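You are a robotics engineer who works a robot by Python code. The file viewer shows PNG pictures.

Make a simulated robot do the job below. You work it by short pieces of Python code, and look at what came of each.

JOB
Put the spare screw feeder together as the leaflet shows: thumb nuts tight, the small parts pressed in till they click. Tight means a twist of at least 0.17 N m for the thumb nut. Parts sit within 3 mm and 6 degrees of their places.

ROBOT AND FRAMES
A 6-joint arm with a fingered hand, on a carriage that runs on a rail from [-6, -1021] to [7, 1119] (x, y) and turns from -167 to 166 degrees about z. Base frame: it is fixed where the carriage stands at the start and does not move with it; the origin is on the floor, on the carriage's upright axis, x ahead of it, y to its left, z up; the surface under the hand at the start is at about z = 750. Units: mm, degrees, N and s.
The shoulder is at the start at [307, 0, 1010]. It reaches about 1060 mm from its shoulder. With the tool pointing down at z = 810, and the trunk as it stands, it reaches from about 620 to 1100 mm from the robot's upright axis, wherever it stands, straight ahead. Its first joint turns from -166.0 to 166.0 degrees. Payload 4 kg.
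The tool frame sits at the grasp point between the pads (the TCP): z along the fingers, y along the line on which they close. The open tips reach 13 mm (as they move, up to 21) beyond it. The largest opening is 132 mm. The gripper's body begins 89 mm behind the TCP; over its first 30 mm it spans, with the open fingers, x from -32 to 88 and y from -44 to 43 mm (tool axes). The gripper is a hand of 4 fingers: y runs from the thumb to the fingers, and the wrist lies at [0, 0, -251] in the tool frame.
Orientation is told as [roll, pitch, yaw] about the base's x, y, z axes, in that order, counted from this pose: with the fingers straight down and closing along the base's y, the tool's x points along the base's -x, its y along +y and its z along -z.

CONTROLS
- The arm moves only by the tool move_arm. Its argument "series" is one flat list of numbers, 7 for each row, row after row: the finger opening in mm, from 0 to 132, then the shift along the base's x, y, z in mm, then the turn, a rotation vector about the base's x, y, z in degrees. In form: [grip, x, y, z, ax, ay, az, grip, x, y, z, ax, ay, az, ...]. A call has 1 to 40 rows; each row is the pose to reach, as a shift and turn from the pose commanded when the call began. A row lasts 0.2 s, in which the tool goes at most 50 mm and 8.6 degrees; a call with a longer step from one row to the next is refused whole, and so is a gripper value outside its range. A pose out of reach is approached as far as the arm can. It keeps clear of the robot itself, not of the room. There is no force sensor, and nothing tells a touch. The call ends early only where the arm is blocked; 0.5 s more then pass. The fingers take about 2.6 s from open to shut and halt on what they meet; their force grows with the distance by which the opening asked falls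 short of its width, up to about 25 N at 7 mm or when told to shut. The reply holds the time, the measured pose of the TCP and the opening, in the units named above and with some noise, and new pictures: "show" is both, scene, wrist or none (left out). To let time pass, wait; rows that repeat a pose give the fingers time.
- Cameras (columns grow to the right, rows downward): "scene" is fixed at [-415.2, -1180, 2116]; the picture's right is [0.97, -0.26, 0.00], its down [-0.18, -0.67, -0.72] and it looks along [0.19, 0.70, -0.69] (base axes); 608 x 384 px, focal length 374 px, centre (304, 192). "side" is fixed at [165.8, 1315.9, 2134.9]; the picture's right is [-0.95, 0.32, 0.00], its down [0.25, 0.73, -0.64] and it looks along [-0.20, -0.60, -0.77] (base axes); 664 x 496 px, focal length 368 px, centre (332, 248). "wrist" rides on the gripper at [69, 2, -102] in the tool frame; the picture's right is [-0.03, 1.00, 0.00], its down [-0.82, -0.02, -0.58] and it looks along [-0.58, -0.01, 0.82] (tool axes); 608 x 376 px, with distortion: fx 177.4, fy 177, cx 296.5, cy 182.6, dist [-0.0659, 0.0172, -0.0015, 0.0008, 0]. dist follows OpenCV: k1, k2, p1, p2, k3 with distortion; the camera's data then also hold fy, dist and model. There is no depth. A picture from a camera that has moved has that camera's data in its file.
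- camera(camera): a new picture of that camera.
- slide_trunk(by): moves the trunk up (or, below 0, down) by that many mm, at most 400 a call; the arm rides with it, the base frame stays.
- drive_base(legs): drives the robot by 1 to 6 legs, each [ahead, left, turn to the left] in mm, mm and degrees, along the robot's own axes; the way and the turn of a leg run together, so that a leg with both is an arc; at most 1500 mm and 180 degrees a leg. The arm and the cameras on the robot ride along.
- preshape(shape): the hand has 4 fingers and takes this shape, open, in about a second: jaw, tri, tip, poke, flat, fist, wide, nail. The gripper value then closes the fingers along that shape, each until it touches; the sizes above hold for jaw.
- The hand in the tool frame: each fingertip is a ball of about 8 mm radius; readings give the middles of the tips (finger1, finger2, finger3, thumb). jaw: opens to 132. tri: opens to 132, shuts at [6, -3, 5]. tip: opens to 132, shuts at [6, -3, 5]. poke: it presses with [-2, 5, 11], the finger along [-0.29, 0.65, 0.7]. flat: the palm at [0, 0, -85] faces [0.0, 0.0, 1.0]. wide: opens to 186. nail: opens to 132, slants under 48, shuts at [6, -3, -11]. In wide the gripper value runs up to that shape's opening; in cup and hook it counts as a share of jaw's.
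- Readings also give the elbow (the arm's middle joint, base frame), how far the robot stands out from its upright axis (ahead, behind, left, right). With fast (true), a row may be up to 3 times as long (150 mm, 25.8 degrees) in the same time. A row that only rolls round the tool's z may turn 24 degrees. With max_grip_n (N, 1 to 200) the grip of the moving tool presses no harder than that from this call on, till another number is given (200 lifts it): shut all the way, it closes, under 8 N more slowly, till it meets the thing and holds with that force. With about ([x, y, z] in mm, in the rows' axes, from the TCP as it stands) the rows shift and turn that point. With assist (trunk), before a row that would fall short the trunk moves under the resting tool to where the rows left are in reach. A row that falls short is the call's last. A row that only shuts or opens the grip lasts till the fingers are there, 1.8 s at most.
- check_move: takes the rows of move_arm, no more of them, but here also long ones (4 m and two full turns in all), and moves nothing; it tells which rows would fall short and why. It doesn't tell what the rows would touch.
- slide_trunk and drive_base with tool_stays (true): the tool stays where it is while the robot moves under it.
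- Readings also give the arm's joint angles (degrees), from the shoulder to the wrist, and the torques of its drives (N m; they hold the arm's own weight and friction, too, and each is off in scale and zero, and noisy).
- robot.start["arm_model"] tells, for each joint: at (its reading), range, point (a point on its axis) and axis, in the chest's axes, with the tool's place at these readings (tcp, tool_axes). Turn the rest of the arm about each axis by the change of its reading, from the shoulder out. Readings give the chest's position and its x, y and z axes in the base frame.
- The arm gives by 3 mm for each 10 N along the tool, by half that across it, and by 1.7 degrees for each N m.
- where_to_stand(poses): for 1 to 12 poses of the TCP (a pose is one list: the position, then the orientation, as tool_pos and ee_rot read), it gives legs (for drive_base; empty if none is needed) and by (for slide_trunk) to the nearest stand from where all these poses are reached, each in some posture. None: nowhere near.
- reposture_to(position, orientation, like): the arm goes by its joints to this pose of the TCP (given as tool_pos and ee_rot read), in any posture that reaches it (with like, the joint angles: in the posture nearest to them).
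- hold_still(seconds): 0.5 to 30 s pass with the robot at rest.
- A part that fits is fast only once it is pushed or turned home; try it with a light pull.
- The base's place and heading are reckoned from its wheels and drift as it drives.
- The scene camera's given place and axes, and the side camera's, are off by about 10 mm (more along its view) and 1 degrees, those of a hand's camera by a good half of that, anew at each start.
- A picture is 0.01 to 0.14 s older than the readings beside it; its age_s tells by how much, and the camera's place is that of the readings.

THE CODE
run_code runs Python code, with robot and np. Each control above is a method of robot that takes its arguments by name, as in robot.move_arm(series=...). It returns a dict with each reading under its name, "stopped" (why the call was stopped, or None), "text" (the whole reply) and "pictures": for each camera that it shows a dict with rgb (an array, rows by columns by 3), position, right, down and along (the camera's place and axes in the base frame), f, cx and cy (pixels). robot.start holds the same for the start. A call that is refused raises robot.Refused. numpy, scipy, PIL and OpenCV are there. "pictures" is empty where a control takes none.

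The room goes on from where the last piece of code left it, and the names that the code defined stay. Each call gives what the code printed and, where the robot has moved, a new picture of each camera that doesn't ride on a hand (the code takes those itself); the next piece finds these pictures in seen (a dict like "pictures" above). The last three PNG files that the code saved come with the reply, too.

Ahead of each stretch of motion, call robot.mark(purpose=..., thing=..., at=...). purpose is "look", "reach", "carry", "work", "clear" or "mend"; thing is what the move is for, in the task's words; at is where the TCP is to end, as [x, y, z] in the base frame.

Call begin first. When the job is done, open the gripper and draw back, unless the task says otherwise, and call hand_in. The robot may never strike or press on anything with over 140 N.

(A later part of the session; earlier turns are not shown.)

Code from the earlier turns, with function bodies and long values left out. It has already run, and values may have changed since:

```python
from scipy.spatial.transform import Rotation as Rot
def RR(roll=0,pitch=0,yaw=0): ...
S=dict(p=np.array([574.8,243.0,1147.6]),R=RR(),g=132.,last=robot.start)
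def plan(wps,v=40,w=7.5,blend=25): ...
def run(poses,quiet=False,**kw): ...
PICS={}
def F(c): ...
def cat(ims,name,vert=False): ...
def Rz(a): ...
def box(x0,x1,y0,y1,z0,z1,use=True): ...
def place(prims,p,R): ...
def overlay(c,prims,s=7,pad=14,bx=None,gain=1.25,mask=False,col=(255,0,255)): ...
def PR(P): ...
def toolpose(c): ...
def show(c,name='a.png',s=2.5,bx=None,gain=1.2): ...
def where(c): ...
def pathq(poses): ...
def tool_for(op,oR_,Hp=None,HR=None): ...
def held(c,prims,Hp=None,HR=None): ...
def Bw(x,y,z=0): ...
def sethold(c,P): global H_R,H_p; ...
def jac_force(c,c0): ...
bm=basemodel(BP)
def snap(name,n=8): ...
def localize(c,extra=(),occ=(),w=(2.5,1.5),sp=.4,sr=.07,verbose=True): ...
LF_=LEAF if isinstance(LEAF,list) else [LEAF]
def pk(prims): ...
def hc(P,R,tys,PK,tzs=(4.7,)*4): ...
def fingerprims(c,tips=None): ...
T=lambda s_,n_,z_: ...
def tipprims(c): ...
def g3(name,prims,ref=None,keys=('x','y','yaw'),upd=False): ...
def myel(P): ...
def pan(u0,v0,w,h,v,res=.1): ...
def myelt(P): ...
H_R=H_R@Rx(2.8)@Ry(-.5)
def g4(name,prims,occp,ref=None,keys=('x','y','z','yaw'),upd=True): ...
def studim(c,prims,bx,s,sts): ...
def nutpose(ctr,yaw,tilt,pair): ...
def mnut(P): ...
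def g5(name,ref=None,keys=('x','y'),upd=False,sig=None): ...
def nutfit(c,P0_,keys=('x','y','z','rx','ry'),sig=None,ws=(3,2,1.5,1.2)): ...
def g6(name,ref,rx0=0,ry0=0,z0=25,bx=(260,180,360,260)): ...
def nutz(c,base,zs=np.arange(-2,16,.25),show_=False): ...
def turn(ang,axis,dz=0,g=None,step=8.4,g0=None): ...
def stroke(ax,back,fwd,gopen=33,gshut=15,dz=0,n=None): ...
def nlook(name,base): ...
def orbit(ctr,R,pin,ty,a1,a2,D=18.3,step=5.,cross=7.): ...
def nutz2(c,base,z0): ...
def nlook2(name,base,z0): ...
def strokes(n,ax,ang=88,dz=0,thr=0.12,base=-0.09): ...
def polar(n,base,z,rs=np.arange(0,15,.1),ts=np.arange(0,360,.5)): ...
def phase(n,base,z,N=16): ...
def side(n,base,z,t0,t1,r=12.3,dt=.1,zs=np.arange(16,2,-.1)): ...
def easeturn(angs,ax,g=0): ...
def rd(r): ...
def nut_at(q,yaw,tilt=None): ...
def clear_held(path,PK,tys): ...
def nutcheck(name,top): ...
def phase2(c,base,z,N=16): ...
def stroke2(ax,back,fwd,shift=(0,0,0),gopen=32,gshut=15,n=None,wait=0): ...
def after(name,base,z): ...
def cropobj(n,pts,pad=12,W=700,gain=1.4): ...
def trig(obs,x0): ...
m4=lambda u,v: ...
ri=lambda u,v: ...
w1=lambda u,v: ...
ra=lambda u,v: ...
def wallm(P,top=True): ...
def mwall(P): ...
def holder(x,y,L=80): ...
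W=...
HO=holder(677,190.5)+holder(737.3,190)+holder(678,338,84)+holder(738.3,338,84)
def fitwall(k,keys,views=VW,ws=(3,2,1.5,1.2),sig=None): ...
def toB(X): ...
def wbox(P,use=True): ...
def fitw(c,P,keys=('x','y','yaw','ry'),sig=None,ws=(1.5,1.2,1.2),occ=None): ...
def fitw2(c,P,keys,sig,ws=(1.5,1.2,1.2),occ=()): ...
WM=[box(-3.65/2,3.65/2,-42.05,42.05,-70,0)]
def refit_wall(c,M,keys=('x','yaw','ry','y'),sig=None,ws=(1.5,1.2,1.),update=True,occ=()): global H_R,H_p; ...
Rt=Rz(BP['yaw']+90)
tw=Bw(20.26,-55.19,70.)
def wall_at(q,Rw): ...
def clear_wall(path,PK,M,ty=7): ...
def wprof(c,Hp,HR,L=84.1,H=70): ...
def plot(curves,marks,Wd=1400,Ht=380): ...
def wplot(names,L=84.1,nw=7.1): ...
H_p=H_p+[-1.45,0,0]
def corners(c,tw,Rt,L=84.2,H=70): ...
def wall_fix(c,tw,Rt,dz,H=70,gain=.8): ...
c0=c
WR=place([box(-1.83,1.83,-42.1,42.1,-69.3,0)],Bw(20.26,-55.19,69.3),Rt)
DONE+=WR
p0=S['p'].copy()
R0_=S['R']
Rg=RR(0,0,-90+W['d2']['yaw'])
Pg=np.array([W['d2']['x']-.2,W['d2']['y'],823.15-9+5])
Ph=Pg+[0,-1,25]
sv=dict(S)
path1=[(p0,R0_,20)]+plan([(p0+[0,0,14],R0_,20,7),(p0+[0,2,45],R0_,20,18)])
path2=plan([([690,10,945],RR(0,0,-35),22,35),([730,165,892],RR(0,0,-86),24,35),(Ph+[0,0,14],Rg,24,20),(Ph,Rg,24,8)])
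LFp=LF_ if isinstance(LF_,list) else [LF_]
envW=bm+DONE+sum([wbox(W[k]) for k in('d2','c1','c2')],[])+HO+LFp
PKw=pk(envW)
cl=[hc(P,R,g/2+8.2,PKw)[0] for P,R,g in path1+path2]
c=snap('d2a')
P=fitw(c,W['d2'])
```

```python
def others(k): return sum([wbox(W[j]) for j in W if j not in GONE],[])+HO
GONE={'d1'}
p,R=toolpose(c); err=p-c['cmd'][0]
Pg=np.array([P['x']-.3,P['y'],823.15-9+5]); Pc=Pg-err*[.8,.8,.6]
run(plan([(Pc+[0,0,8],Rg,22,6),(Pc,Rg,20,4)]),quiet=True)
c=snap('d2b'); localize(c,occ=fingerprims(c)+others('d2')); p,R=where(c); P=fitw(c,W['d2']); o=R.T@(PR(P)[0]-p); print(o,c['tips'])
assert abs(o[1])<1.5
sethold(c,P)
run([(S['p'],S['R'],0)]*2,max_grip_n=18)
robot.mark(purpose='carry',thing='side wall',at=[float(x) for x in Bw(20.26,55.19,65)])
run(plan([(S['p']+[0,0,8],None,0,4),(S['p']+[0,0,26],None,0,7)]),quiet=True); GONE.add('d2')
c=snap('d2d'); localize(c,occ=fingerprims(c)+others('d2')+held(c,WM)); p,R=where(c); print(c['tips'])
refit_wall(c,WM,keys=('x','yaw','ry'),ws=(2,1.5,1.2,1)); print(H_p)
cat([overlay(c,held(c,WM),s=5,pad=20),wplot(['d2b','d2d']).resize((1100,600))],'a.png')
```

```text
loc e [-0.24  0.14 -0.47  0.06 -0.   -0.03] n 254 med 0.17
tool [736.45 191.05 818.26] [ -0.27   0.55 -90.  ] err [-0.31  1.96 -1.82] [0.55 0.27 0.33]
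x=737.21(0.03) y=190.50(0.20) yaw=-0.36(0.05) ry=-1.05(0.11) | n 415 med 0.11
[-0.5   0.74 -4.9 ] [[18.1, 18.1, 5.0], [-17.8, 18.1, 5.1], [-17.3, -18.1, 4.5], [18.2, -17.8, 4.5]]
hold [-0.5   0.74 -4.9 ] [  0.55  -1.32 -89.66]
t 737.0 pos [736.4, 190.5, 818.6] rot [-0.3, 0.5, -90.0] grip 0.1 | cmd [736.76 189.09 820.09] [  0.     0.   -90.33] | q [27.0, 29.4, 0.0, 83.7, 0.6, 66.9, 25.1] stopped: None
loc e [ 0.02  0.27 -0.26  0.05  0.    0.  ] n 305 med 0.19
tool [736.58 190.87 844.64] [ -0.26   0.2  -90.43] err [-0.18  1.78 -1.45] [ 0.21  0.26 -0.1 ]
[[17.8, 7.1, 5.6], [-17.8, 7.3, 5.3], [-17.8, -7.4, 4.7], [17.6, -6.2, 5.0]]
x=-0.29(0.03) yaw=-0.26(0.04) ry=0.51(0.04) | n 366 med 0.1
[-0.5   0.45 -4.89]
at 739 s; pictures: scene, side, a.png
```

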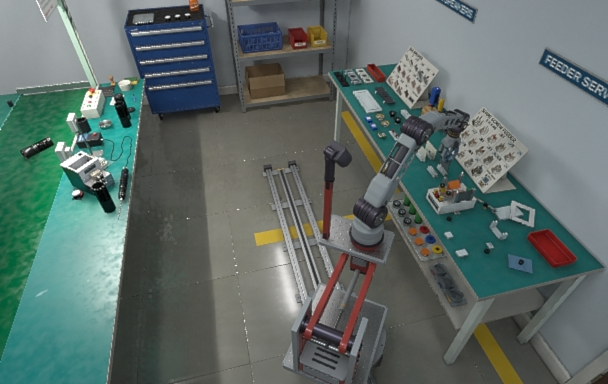

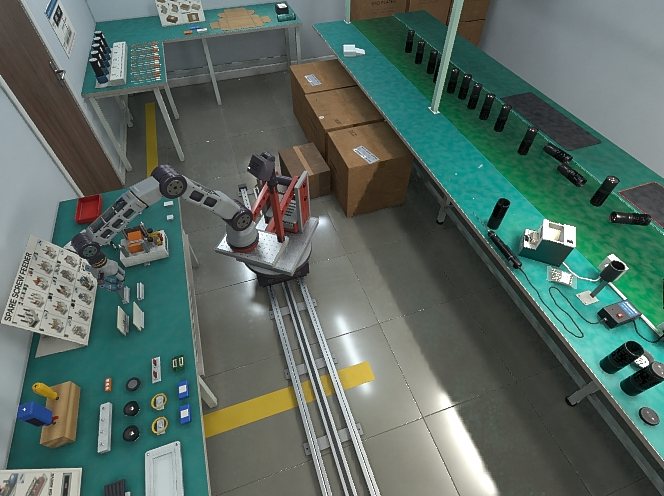

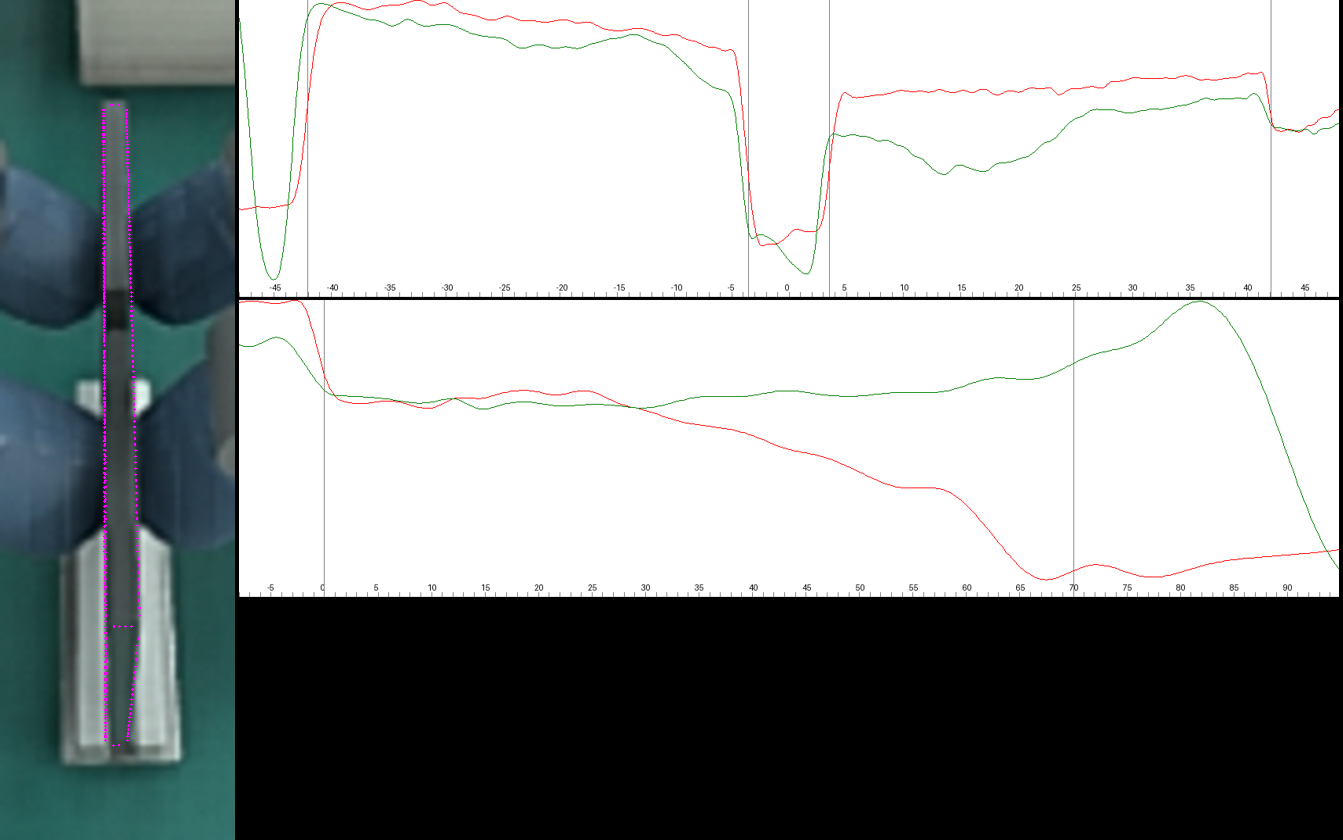

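```python
H_p=H_p+[-.3,0,-.5]; WM=[box(-3.65/2,3.65/2,-42.1,42.1,-69.6,0)]
tw=Bw(20.26,55.19,69.6); E=np.array([.4,1.2,.2]); ER=Rot.from_rotvec(np.radians([.15,-.33,.2])).as_matrix()
def wall_c(q,Rw): P,R=tool_for(q,Rw); return P-E,ER@R
a=wall_at([732,180,900],Rz(3)); b=wall_at([700,105,975],Rz(42)); c_=wall_c(tw+[4,16,104],Rz(85)); d_=wall_c(tw+[0,0,94],Rt); e_=wall_c(tw+[0,0,74],Rt)
path=plan([(a[0],a[1],0,25),(b[0],b[1],0,35),(c_[0],c_[1],0,30),(d_[0],d_[1],0,12),(e_[0],e_[1],0,5)])
PKw=pk(bm+DONE+others('')+LFp); cl=clear_wall(path,PKw,WM); print(cl); print(pathq(path)[::4]); assert min(min(x) for x in cl)>2.
run(path)
c=snap('d2e'); localize(c,occ=fingerprims(c)+held(c,WM)); where(c); refit_wall(c,WM,keys=('x','yaw','ry')); corners(c,tw,Rt,H=69.6)
cat([overlay(c,held(c,WM)+bm+DONE+fingerprims(c),s=5,bx=(255,135,370,305)),wplot(['d2d','d2e']).resize((900,490))],'a.png')
```

```text
[(87.1, 36.7), (102.9, 60.8), (122.4, 75.2), (110.3, 89.7), (101.0, 82.8), (95.2, 71.5), (92.5, 63.3), (87.5, 54.2), (81.2, 45.3), (76.4, 37.0), (73.5, 29.7), (72.5, 23.7), (73.3, 20.2), (70.0, 14.4), (65.0, 9.6), (60.6, 5.8), (56.2, 4.0), (51.9, 4.0), (47.6, 3.7)]
[[ 27.43  26.94  79.68   0.42  73.64  23.19   0.  ]
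 [ 30.87  20.7   79.23   0.51  80.92  -3.97   0.  ]
 [ 35.4   14.78  82.39  -0.07  83.7  -37.7    0.  ]
 [ 40.59   9.87  88.13  -0.53  82.43 -72.13   0.  ]
 [ 42.7    8.79  92.54  -0.62  79.   -80.75   0.  ]]
t 742.7 pos [666.1, 12.0, 946.5] rot [-0.8, 0.7, 0.3] grip 0.1 | cmd [665.37   8.93 947.9 ] [-0.66  0.22  0.52] | q [42.4, 9.5, 0.0, 93.3, -0.7, 78.0, -80.2] stopped: None
loc e [ 0.14 -0.23  0.45 -0.04  0.    0.07] n 1091 med 0.2
tool [666.29  10.72 947.16] [-0.83  0.69  0.39] err [ 0.92  1.79 -0.74] [-0.17  0.46 -0.13]
x=0.26(0.02) yaw=0.36(0.04) ry=0.11(0.05) | n 365 med 0.14
lower corners (across, along, up) [[1.01, -0.37, 72.96], [0.38, -0.37, 73.16]] top [ 0.85 -0.53 73.06] rot [0.13 0.13 0.43]
at 743 s; pictures: scene, side, a.png
```

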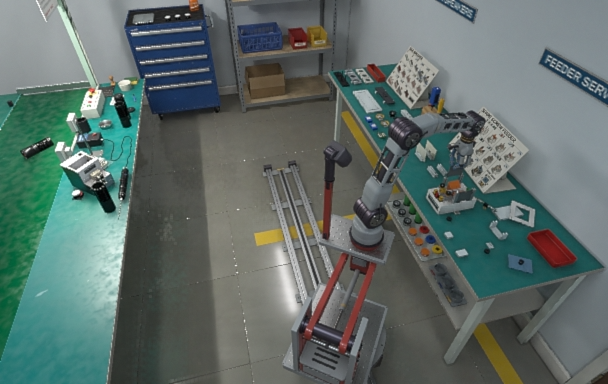

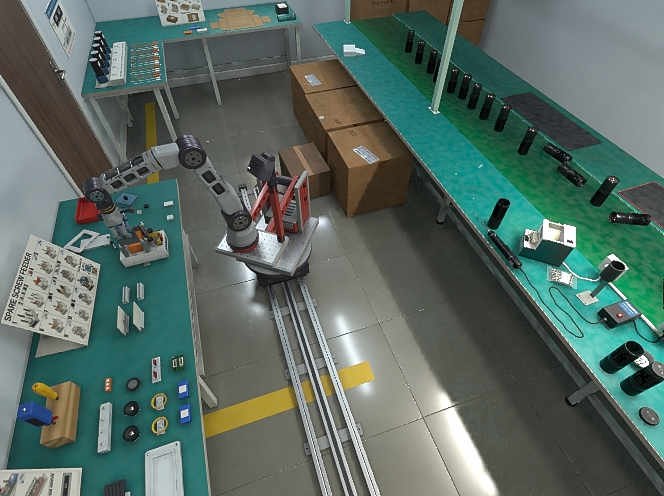

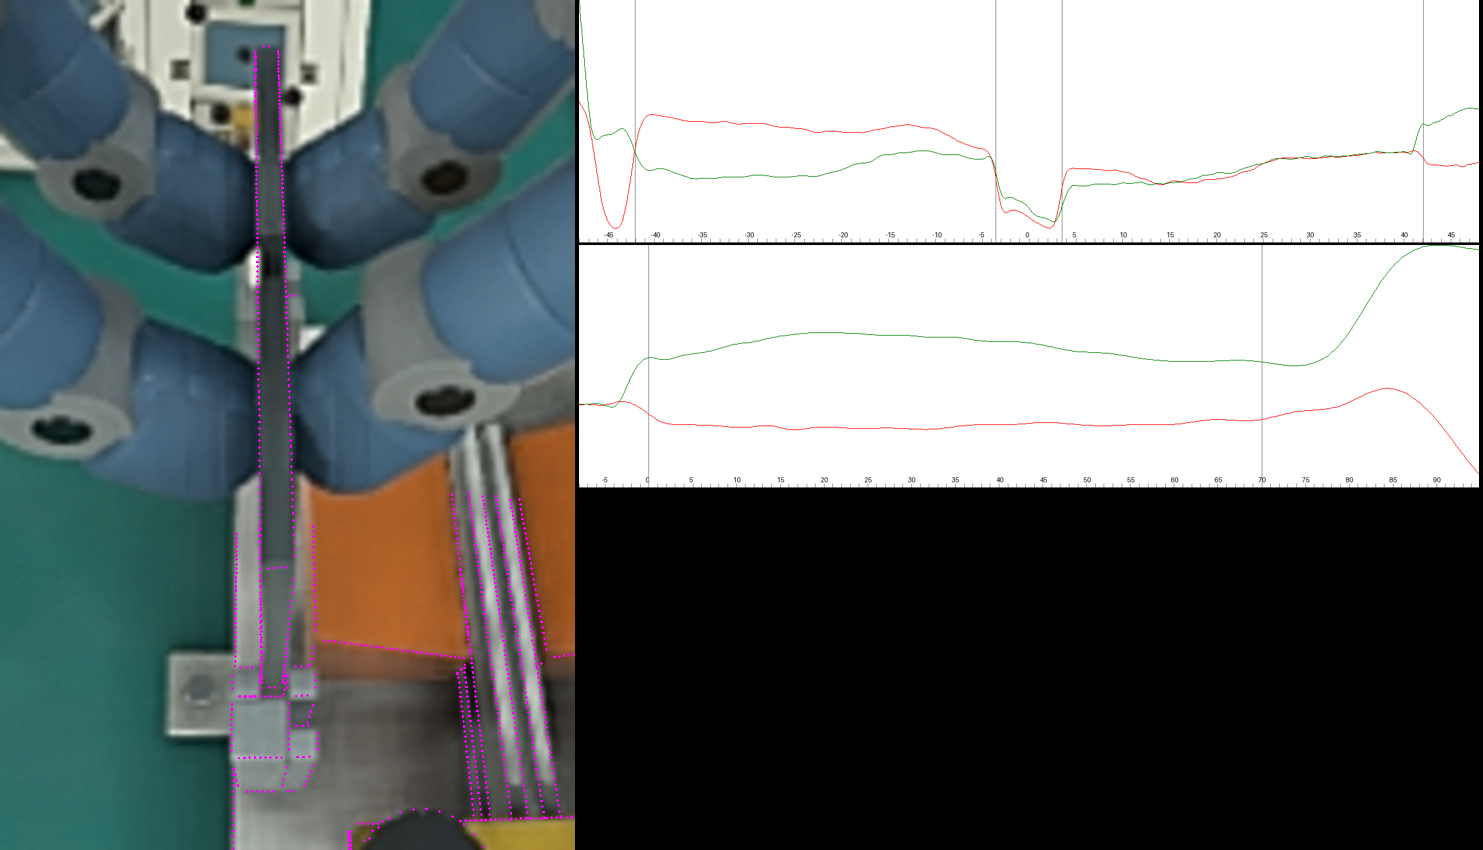

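```python
Rn=Rz(-.4)@S['R']; Pn=S['p']+[-.2,-.25,-1.7]
run(plan([(Pn,Rn,0,.7)]),quiet=True)
c=snap('d2f'); localize(c,occ=fingerprims(c)+held(c,WM)); where(c); refit_wall(c,WM,keys=('x','yaw','ry')); corners(c,tw,Rt,H=69.6)
cat([overlay(c,held(c,WM)+bm+DONE+fingerprims(c),s=12,bx=(285,235,340,305)),show(c,None,12,(285,235,340,305),1.3)],'a.png')
```

```text
loc e [ 0.25  0.27  0.31 -0.03  0.05  0.02] n 1090 med 0.2
tool [665.54  10.86 944.9 ] [-0.79  0.59  0.35] err [ 0.37  2.19 -1.3 ] [-0.13  0.37  0.24]
x=0.00(0.02) yaw=-0.02(0.04) ry=-0.03(0.04) | n 367 med 0.14
lower corners (across, along, up) [[1.2, 0.27, 70.77], [0.64, 0.27, 70.83]] top [ 0.99  0.23 70.8 ] rot [0.04 0.06 0.38]
at 744 s; pictures: scene, side, a.png
```

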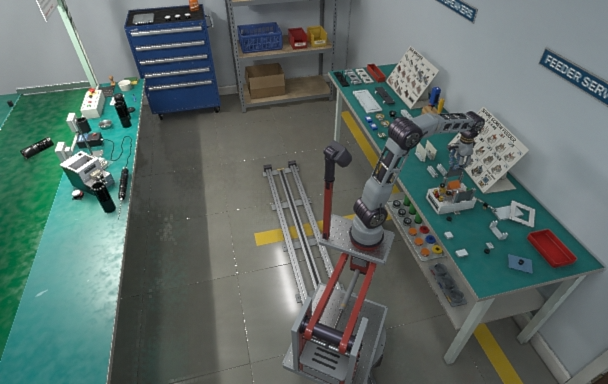

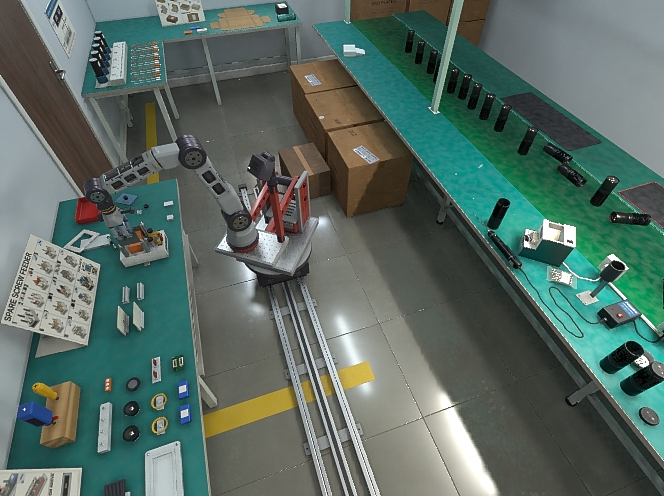

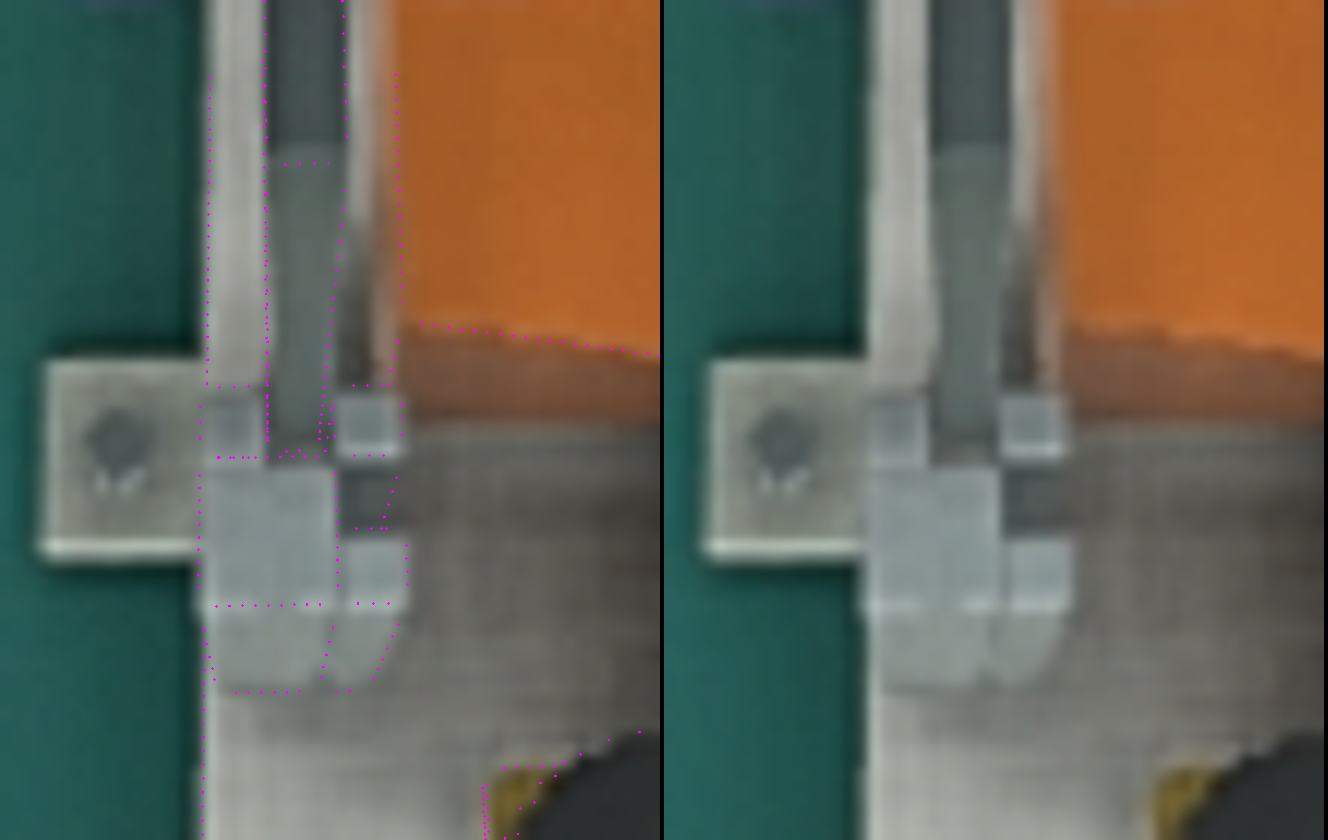

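```python
print(H_p,np.degrees(Rot.from_matrix(H_R@(RR(0,0,-90).T).T).as_rotvec()))
cat([wplot(['d2d','d2e','d2f']),cat([show(n,None,6,(280,135,345,305),1.5) for n in('d1f','d2e','d2f')],None)],'a.png',True)
print(PICS['d2e']['tq'],PICS['d2f']['tq'])
```

```text
[-0.8   0.71 -5.39] [-0.73 -0.55  0.27]
[0.81, -14.24, 0.49, -8.99, -0.02, 0.08, -0.11] [0.64, -13.91, 0.35, -8.96, -0.04, 0.15, -0.1]
at 744 s; pictures: a.png
```

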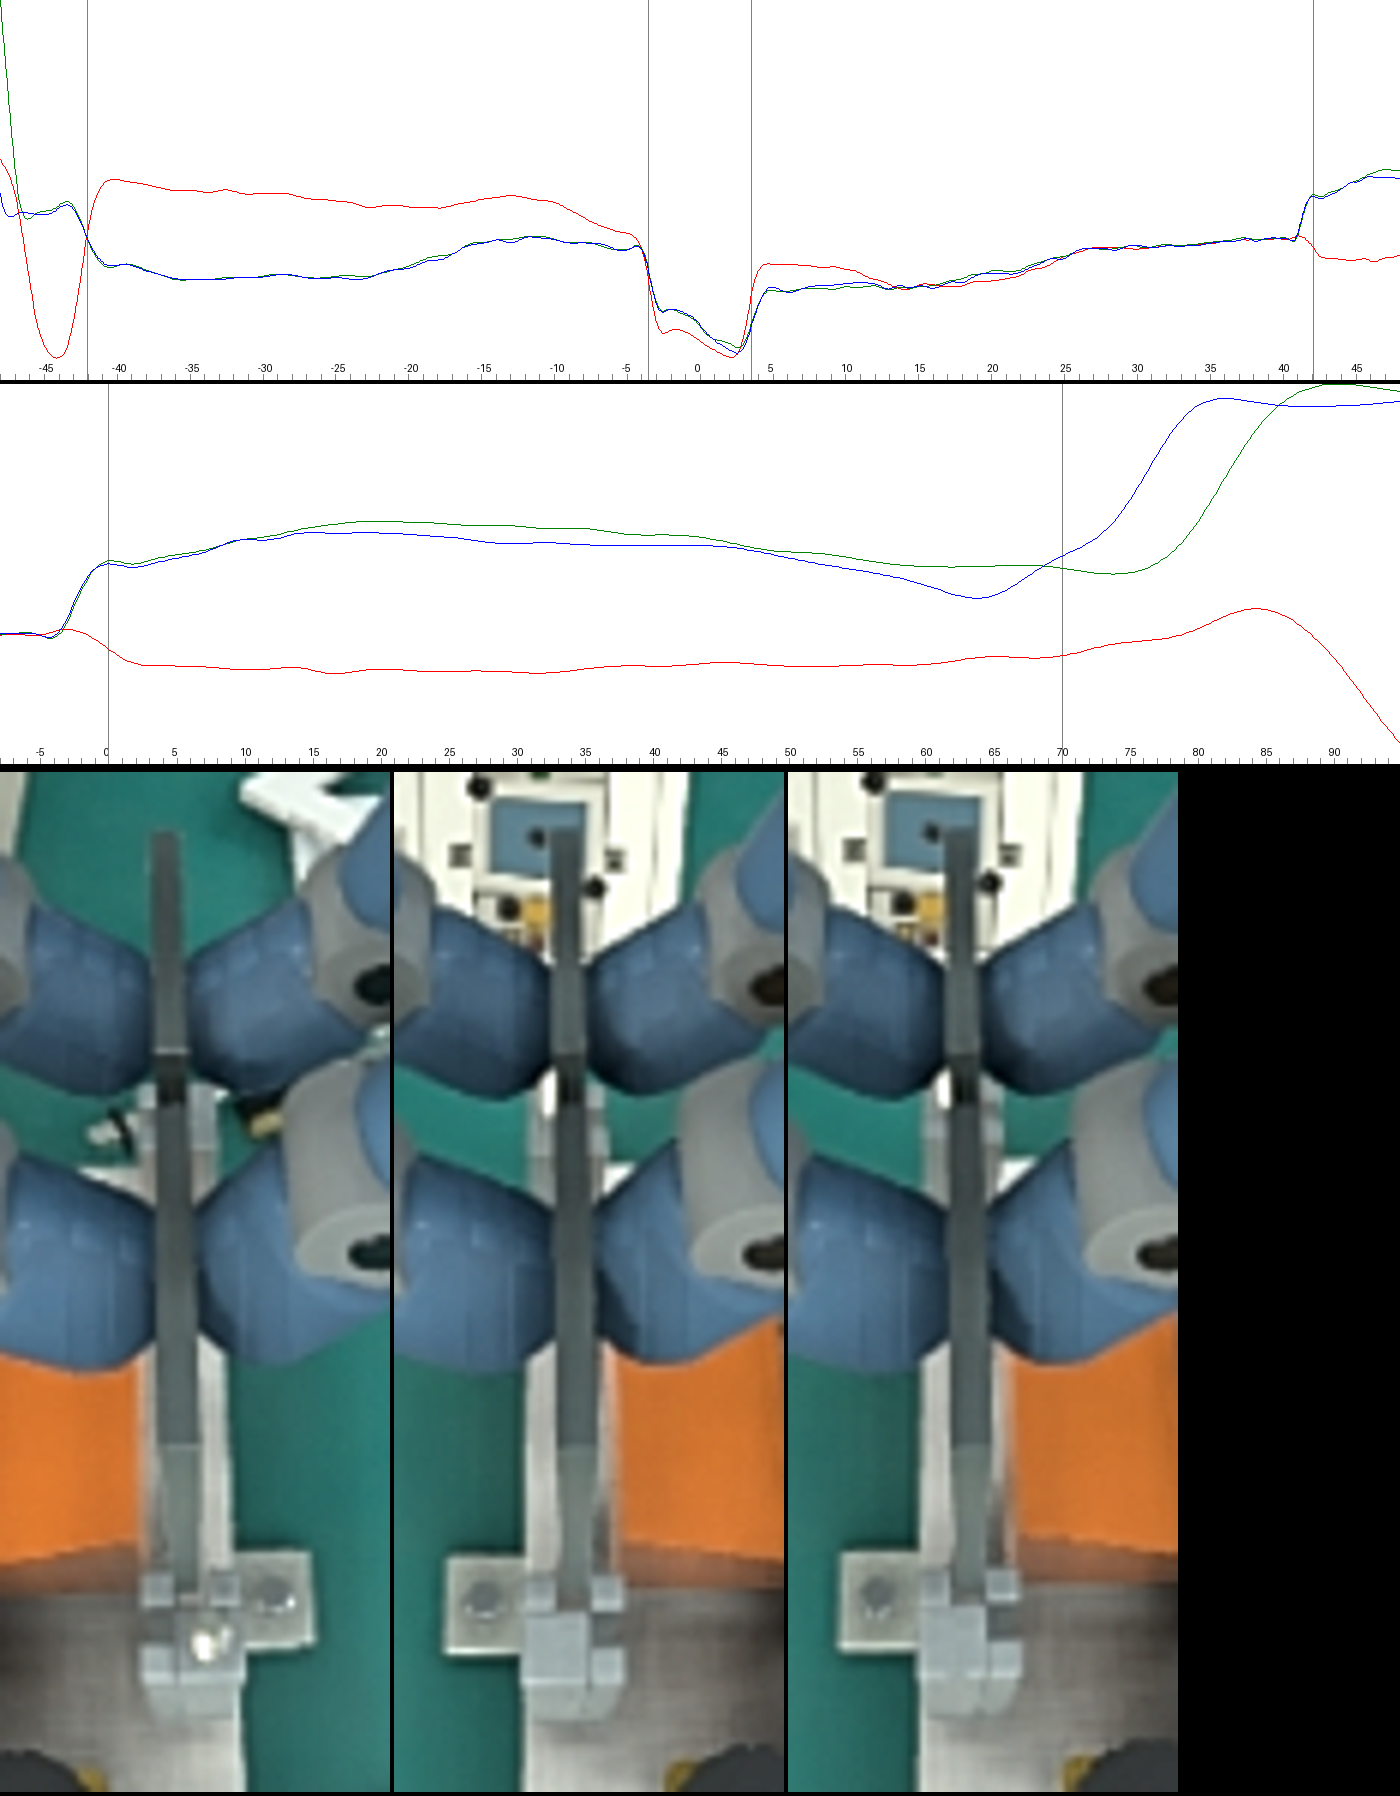

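```python
H_p=H_p+[-.6,0,.7]
Rn=Rz(-.15)@S['R']; Pn=S['p']+[-.3,-.45,0.1]
run([(Pn,Rn,0)]*2,quiet=True)
c=snap('d2g'); localize(c,occ=fingerprims(c)+held(c,WM)); where(c); refit_wall(c,WM,keys=('x','yaw','ry')); corners(c,tw,Rt,H=69.6); print(c['tq'])
cat([overlay(c,held(c,WM)+bm+DONE+fingerprims(c),s=12,bx=(285,235,340,305)),show(c,None,12,(285,235,340,305),1.3)],'a.png')
```

```text
loc e [0.44 0.32 0.12 0.02 0.01 0.01] n 1088 med 0.19
tool [664.38  10.18 945.65] [-0.8   0.64  0.35] err [-0.49  1.95 -0.64] [-0.14  0.42  0.38]
x=-0.00(0.03) yaw=0.08(0.05) ry=0.01(0.05) | n 358 med 0.15
lower corners (across, along, up) [[0.54, 0.89, 70.79], [-0.14, 0.89, 70.91]] top [ 0.3   0.79 70.85] rot [0.08 0.08 0.46]
[0.76, -14.14, 0.4, -8.86, -0.01, 0.13, -0.11]
at 744 s; pictures: scene, side, a.png
```

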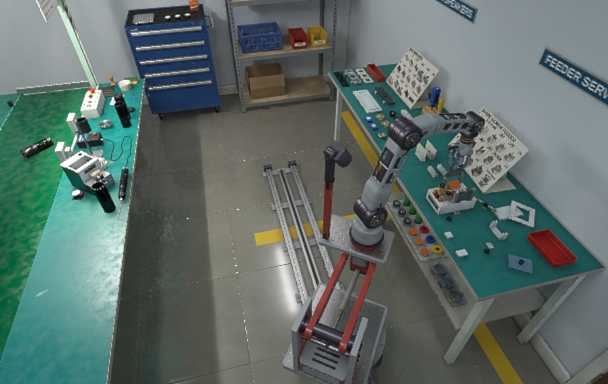

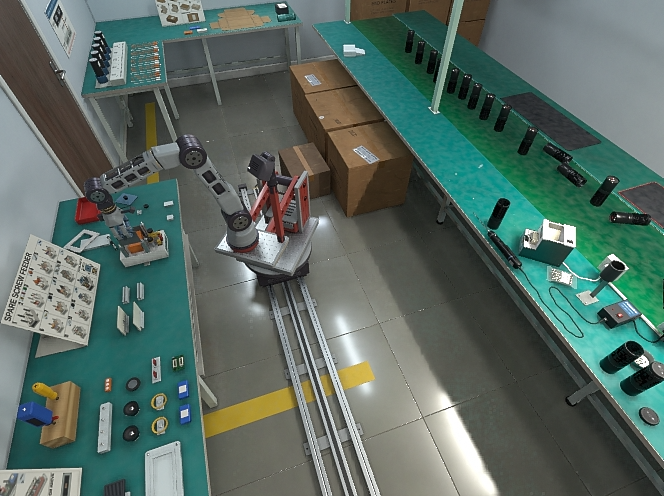

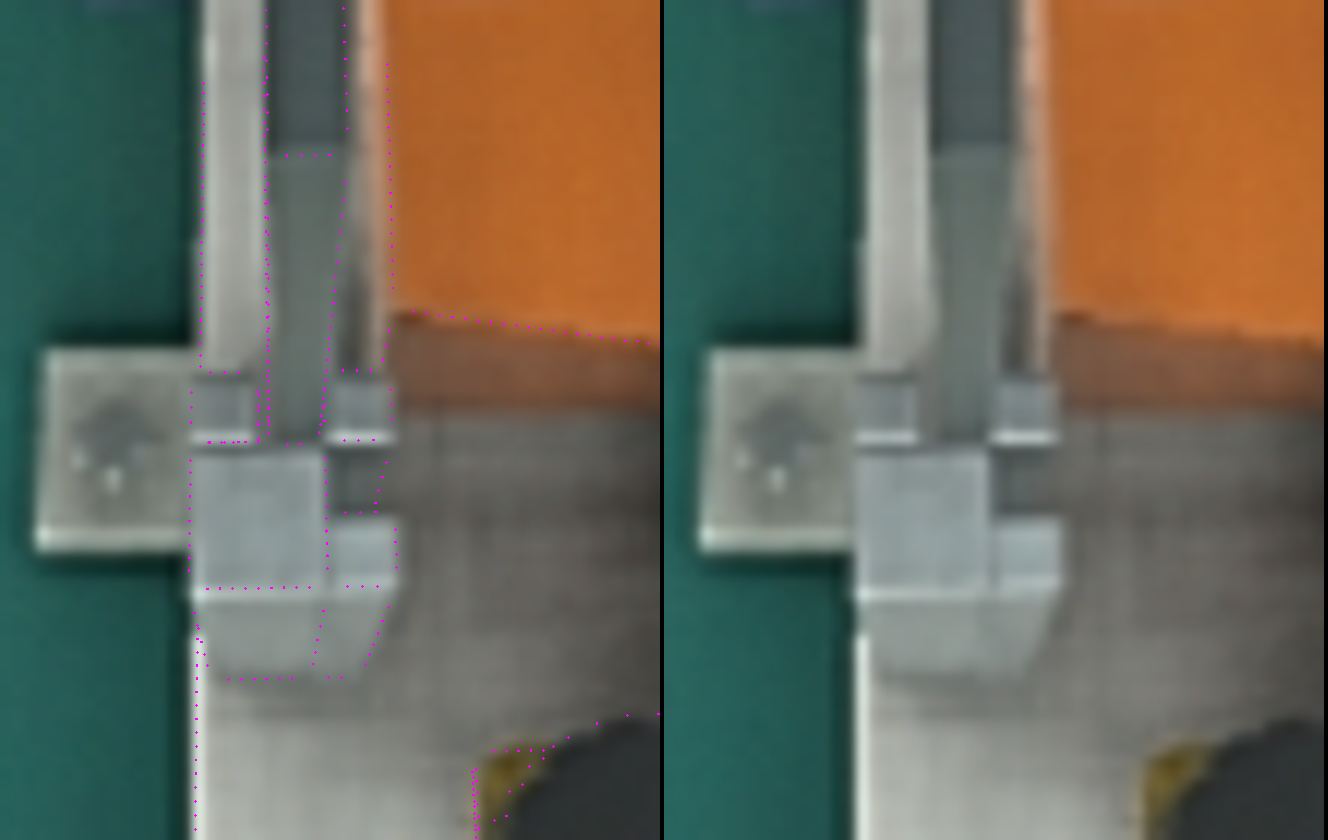

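```python
c0=c; Pn=S['p']+[.1,0,0]
run([(Pn+[0,0,-1.0*k],S['R'],0) for k in range(1,7)],quiet=True)
c=snap('d2h'); localize(c,occ=fingerprims(c)+held(c,WM)); where(c); refit_wall(c,WM,keys=('x','yaw','ry'),occ=bm); corners(c,tw,Rt,H=69.6); print(c['tq'],jac_force(c,c0),c['tips'])
cat([overlay(c,held(c,WM)+bm+DONE+fingerprims(c),s=5,bx=(255,135,370,305)),wplot(['d2g','d2h']).resize((900,490))],'a.png')
```

```text
loc e [ 1.23  0.57 -0.09 -0.03 -0.06  0.11] n 1080 med 0.21
tool [664.66  10.18 940.17] [-0.74  0.58 -0.13] err [-0.31  1.95 -0.13] [-0.08  0.36 -0.1 ]
x=0.03(0.03) yaw=-0.08(0.04) ry=-0.13(0.05) | n 357 med 0.21
lower corners (across, along, up) [[0.37, 0.54, 65.35], [0.52, 0.54, 65.39]] top [ 0.31  0.51 65.37] rot [ 0.02 -0.11 -0.1 ]
[0.84, -14.09, 0.39, -8.84, -0.09, 0.09, -0.07] [-0.19  0.25  0.11] [[17.8, 7.1, 5.6], [-17.8, 7.3, 5.3], [-17.8, -7.4, 4.7], [17.6, -6.2, 5.0]]
at 745 s; pictures: scene, side, a.png
```

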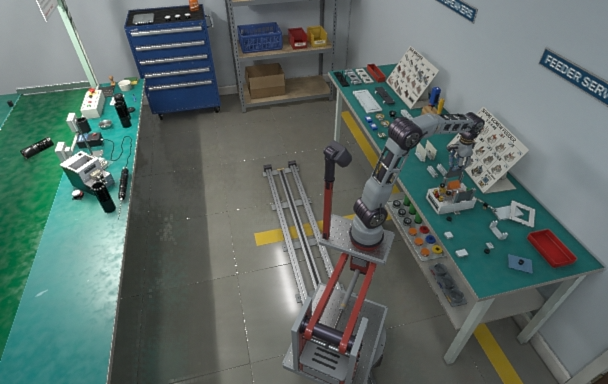

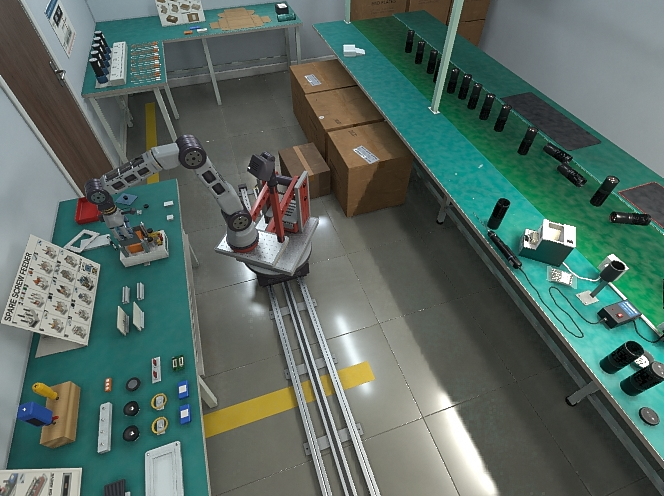

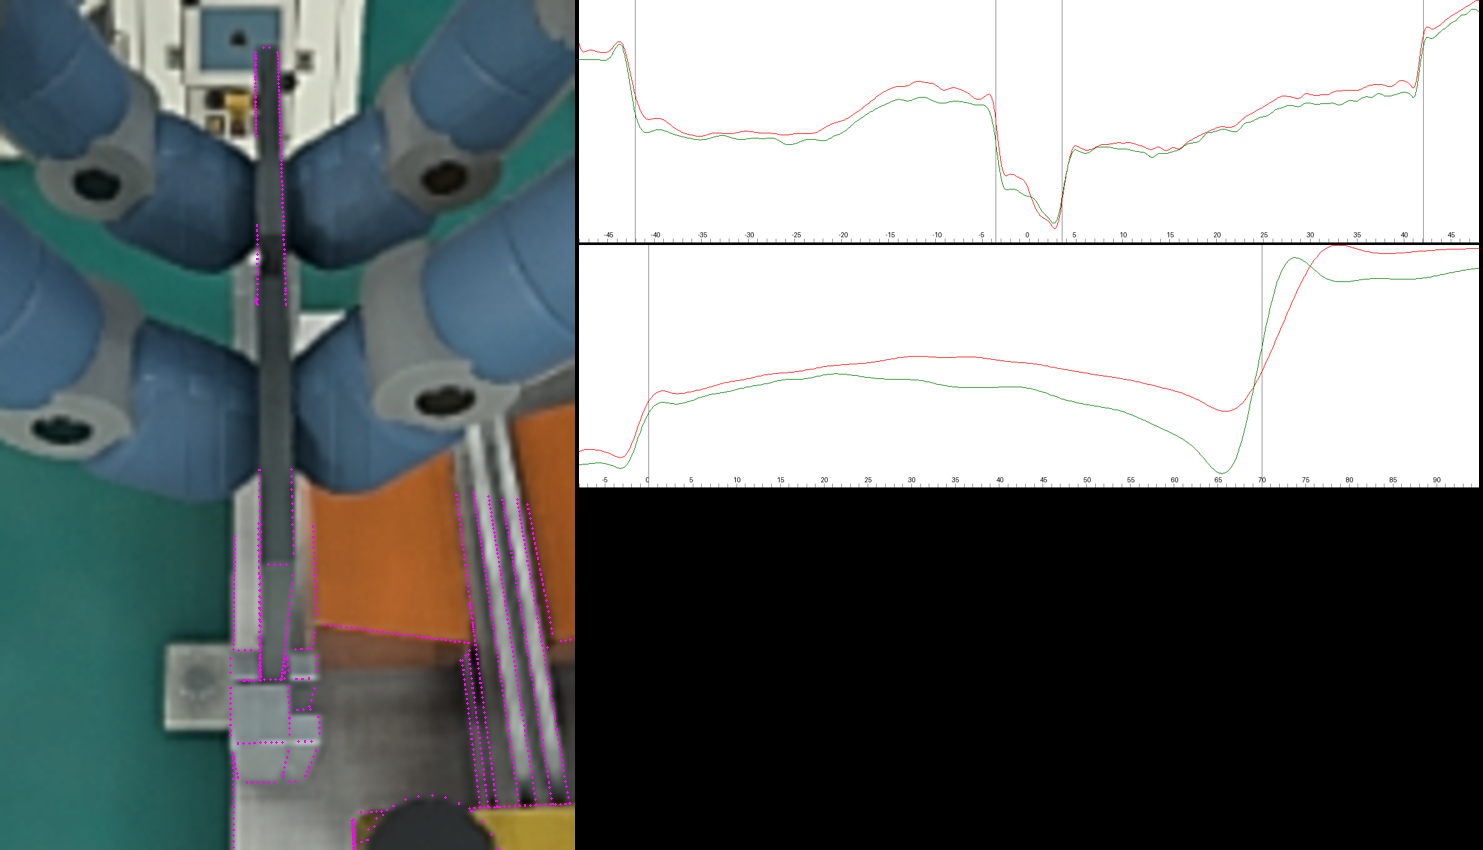

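```python
c0=c
run(plan([(S['p']+[0,0,-60],None,0,3.2),(S['p']+[0,0,-66],None,0,1.6)]),quiet=True)
c=snap('d2i'); localize(c,occ=fingerprims(c)+held(c,WM)); where(c); cs,a=corners(c,tw,Rt,H=69.6); print(c['tq'],jac_force(c,c0),c['tips'])
cat([overlay(c,held(c,WM)+bm+DONE+fingerprims(c),s=5,bx=(255,125,370,305)),wplot(['d2h','d2i']).resize((900,490))],'a.png')
```

```text
loc e [ 0.37  0.14 -0.06 -0.06 -0.06  0.1 ] n 1171 med 0.23
tool [665.27   9.59 873.76] [-0.74  0.55 -0.17] err [ 0.3   1.36 -0.54] [-0.08  0.33 -0.14]
lower corners (across, along, up) [[-0.25, -0.1, -1.04], [-0.04, -0.1, -1.04]] top [-0.27 -0.1  -1.04] rot [ 0.   -0.11 -0.14]
[1.86, -13.79, 0.29, -7.31, -0.42, 0.36, -0.1] [1.11 1.88 1.5 ] [[17.8, 7.1, 5.6], [-17.8, 7.3, 5.3], [-17.8, -7.4, 4.7], [17.6, -6.2, 5.0]]
at 750 s; pictures: scene, side, a.png
```

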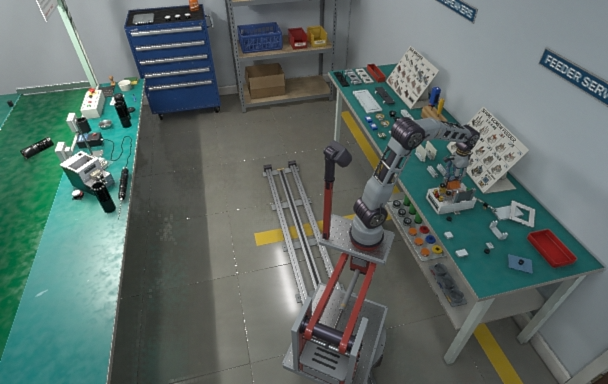

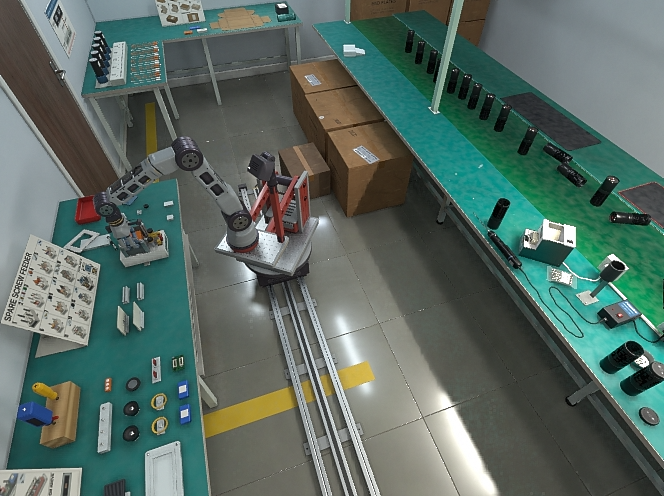

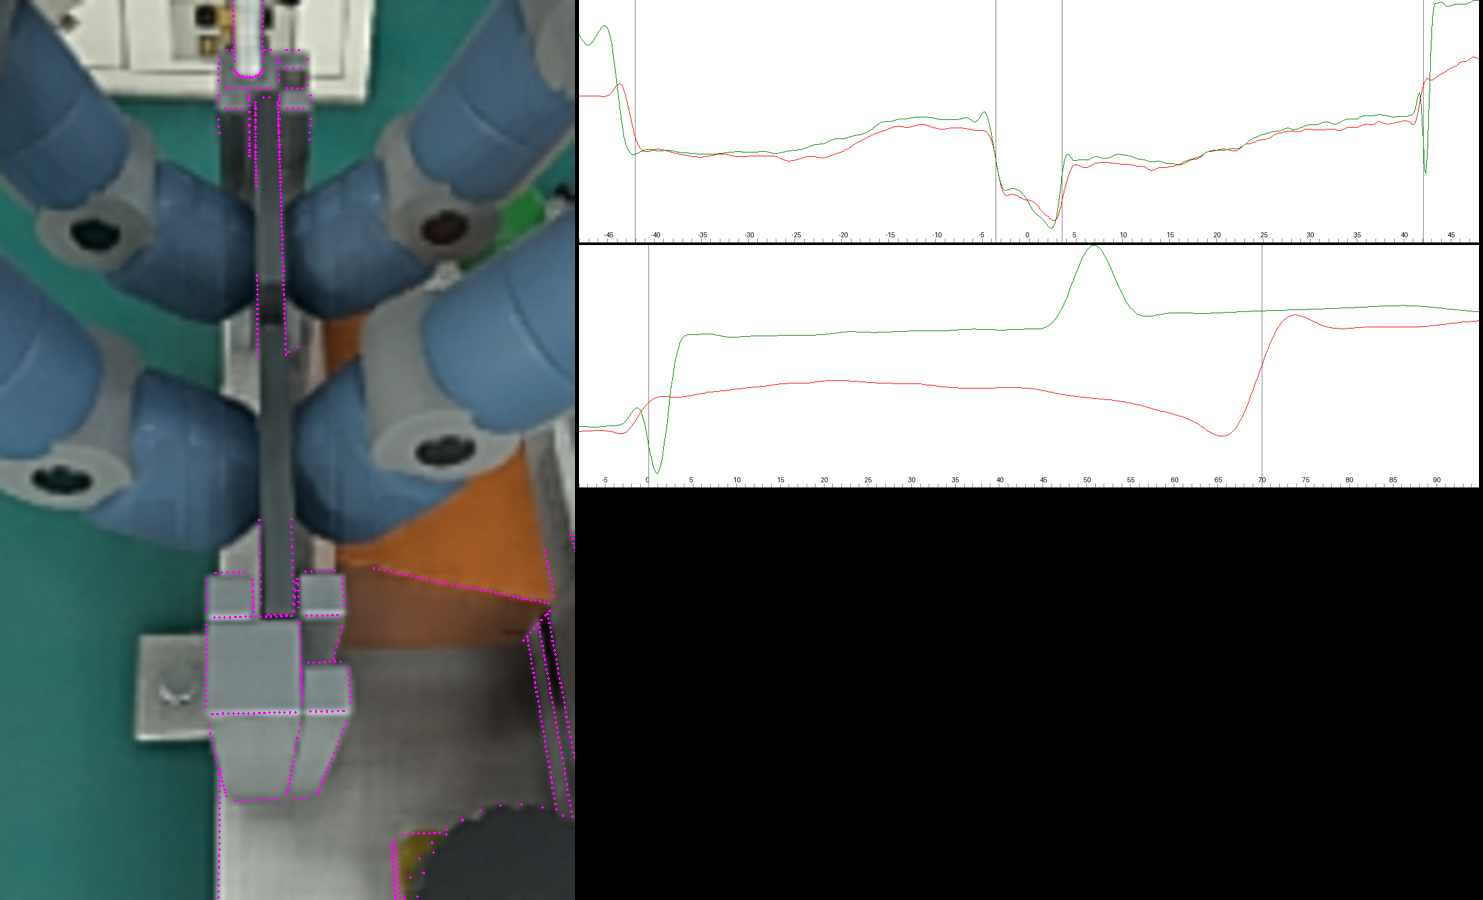

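```python
WL=place([box(-1.83,1.83,-42.1,42.1,-69.3,0)],Bw(20.26,55.19,69.3),Rt); DONE+=WL
for i,q in enumerate(DONE):
    v=toB(q['v']); print(i,v.min(0).round(1),v.max(0).round(1))
mw0=mwall; mwall=wbox
for k in('c1','c2'):
    W[k].update(L=104.3,nw=0); fitwall(k,['x','y','yaw','ry','L'],views=['w1','d1a','d1b','d2a','d2b','ri','rm','re','m4'],ws=(2,1.5,1.2),sig=dict(L=.5,y=1,yaw=.5,ry=.5))
mwall=mw0
pr=wbox(W['c1'])+wbox(W['c2'])+HO
cat([overlay('w1',pr+fingerprims(PICS['w1']),s=3,bx=(49,140,280,302)),overlay('d1a',pr,s=4,bx=(180,320,350,376))],'a.png')
```

```text
0 [-88.1  19.    0. ] [-74.1  33.   26. ]
1 [-88.1 -33.    0. ] [-74.1 -19.   26. ]
2 [-92.5  -6.8   0. ] [-84.8   6.8  28.6]
3 [ 76.3 -10.1   0. ] [96.5 10.1 15.5]
4 [ 76.3 -10.1  15.5] [96.5 10.1 17.7]
5 [ -7.7 -46.3  -0.7] [48.7 -8.6 45.5]
6 [-7.5  8.3 -0.8] [48.9 45.9 44.9]
7 [-80.2   1.7   8. ] [50.5  5.2 27.6]
8 [-80.2  -5.2   8. ] [50.5 -1.7 27.6]
9 [-80.2  -7.2   0. ] [50.4  7.2  8. ]
10 [-63.4 -40.7  30.3] [-41.3  39.7  33.9]
11 [-63.1 -40.7  33.8] [-41.1  40.   37.4]
12 [-79.8   1.8  33.8] [-63.4  10.6  44.4]
13 [-79.8 -11.4  33.8] [-63.4  -2.5  44.4]
14 [-64.5  15.6  41.7] [-39.5  40.6  51.9]
15 [-54.6  25.5  51.9] [-49.4  30.7  51.9]
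16 [-64.5 -40.6  41.2] [-39.5 -15.6  51.4]
17 [-54.6 -30.7  51.4] [-49.4 -25.5  51.4]
18 [-21.8 -57.    0. ] [ 62.4 -53.4  69.3]
19 [-21.8  53.4   0. ] [62.4 57.  69.3]
c1 x=677.86(0.04) y=340.69(0.02) yaw=-0.03(0.05) ry=-0.01(0.05) L=104.13(0.03) | n 1108 med 0.15
c2 x=738.05(0.04) y=340.63(0.02) yaw=0.08(0.05) ry=-0.05(0.06) L=103.84(0.05) | n 1295 med 0.19
at 750 s; pictures: a.png
```

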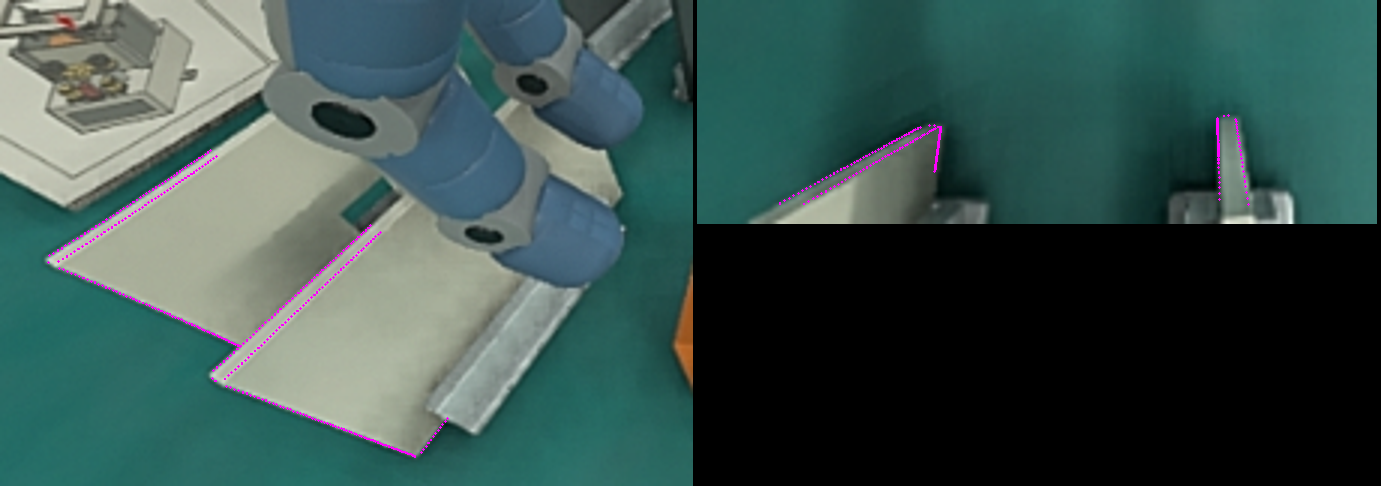

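```python
for k in('c1','c2'): W[k].update(L=104.15,H=69.6)
def goto_wall(k,depth,g0=20,via=None):
    global Rg,Pg
    p0=S['p'].copy(); R0_=S['R']
    Rg=RR(0,0,-90+W[k]['yaw']); Pg=np.array([W[k]['x']-.2,W[k]['y'],823.15-depth+5]); Ph=Pg+[0,-1.5,16+depth]
    sv=dict(S); S['g']=g0
    path1=[(p0,R0_,g0)]+plan([(p0+[0,0,14],R0_,g0,7),(p0+[0,2,42],R0_,20,18)])
    S['p'],S['R'],S['g']=path1[-1]
    path2=plan(via+[(Ph+[0,0,14],Rg,24,20),(Ph,Rg,24,8)])
    S.update(sv)
    PKw=pk(bm+DONE+others('')+LFp)
    cl=[hc(P,R,g/2+8.2,PKw)[0] for P,R,g in path1+path2]; print(cl); print(pathq(path1+path2)[::4]); assert min(cl)>1.2
    return path1,path2
path1,path2=goto_wall('c2',7.5,via=[([690,130,935],RR(0,0,-40),22,38),([732,310,890],RR(0,0,-86),24,38)])
robot.mark(purpose='clear',thing='side wall',at=[float(x) for x in path1[-1][0]])
run(path1,quiet=True)
robot.mark(purpose='reach',thing='front wall',at=[float(x) for x in Pg])
r=run(path2)
c=snap('c2a'); localize(c,extra=wbox(W['c1']),occ=fingerprims(c)+wbox(W['c2'])+HO); where(c); P=fitw(c,W['c2'])
overlay(c,wbox(P)+wbox(W['c1'])+HO+fingerprims(c)+bm+DONE,s=2.3,bx=(0,0,608,376)).save('a.png')
```

```text
[5.8, 5.8, 6.1, 13.9, 27.9, 25.3, 30.1, 42.9, 59.6, 77.7, 97.4, 120.9, 104.4, 83.3, 68.3, 60.7, 54.0, 41.1, 29.3, 22.1, 16.4]
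[[ 42.8   10.95 102.64  -0.67  66.74 -80.14   0.  ]
 [ 42.57   9.59  97.86  -0.64  72.88 -79.98   0.  ]
 [ 33.69  14.36  89.38  -0.12  76.41 -42.41   0.  ]
 [ 24.82  23.13  78.41   0.01  78.46  -4.72   0.  ]
 [ 17.25  36.11  61.42   0.01  82.47  31.25   0.  ]
 [ 15.59  40.26  60.82   0.01  78.92  36.69   0.  ]]
t 756.2 pos [737.0, 342.0, 843.1] rot [-0.2, 0.2, -89.8] grip 24.8 | cmd [737.85 339.13 844.15] [  0.     0.   -89.92] | q [15.5, 40.8, 0.0, 60.1, 0.3, 79.2, 36.7] stopped: None
loc e [-0.08 -0.3  -0.09  0.01 -0.    0.01] n 198 med 0.16
tool [737.39 342.13 842.85] [ -0.2    0.25 -89.84] err [-0.45  2.99 -1.3 ] [0.25 0.2  0.08]
x=737.80(0.02) y=340.62(0.14) yaw=-0.22(0.04) ry=-0.22(0.16) | n 358 med 0.17
at 756 s; pictures: scene, side, a.png
```

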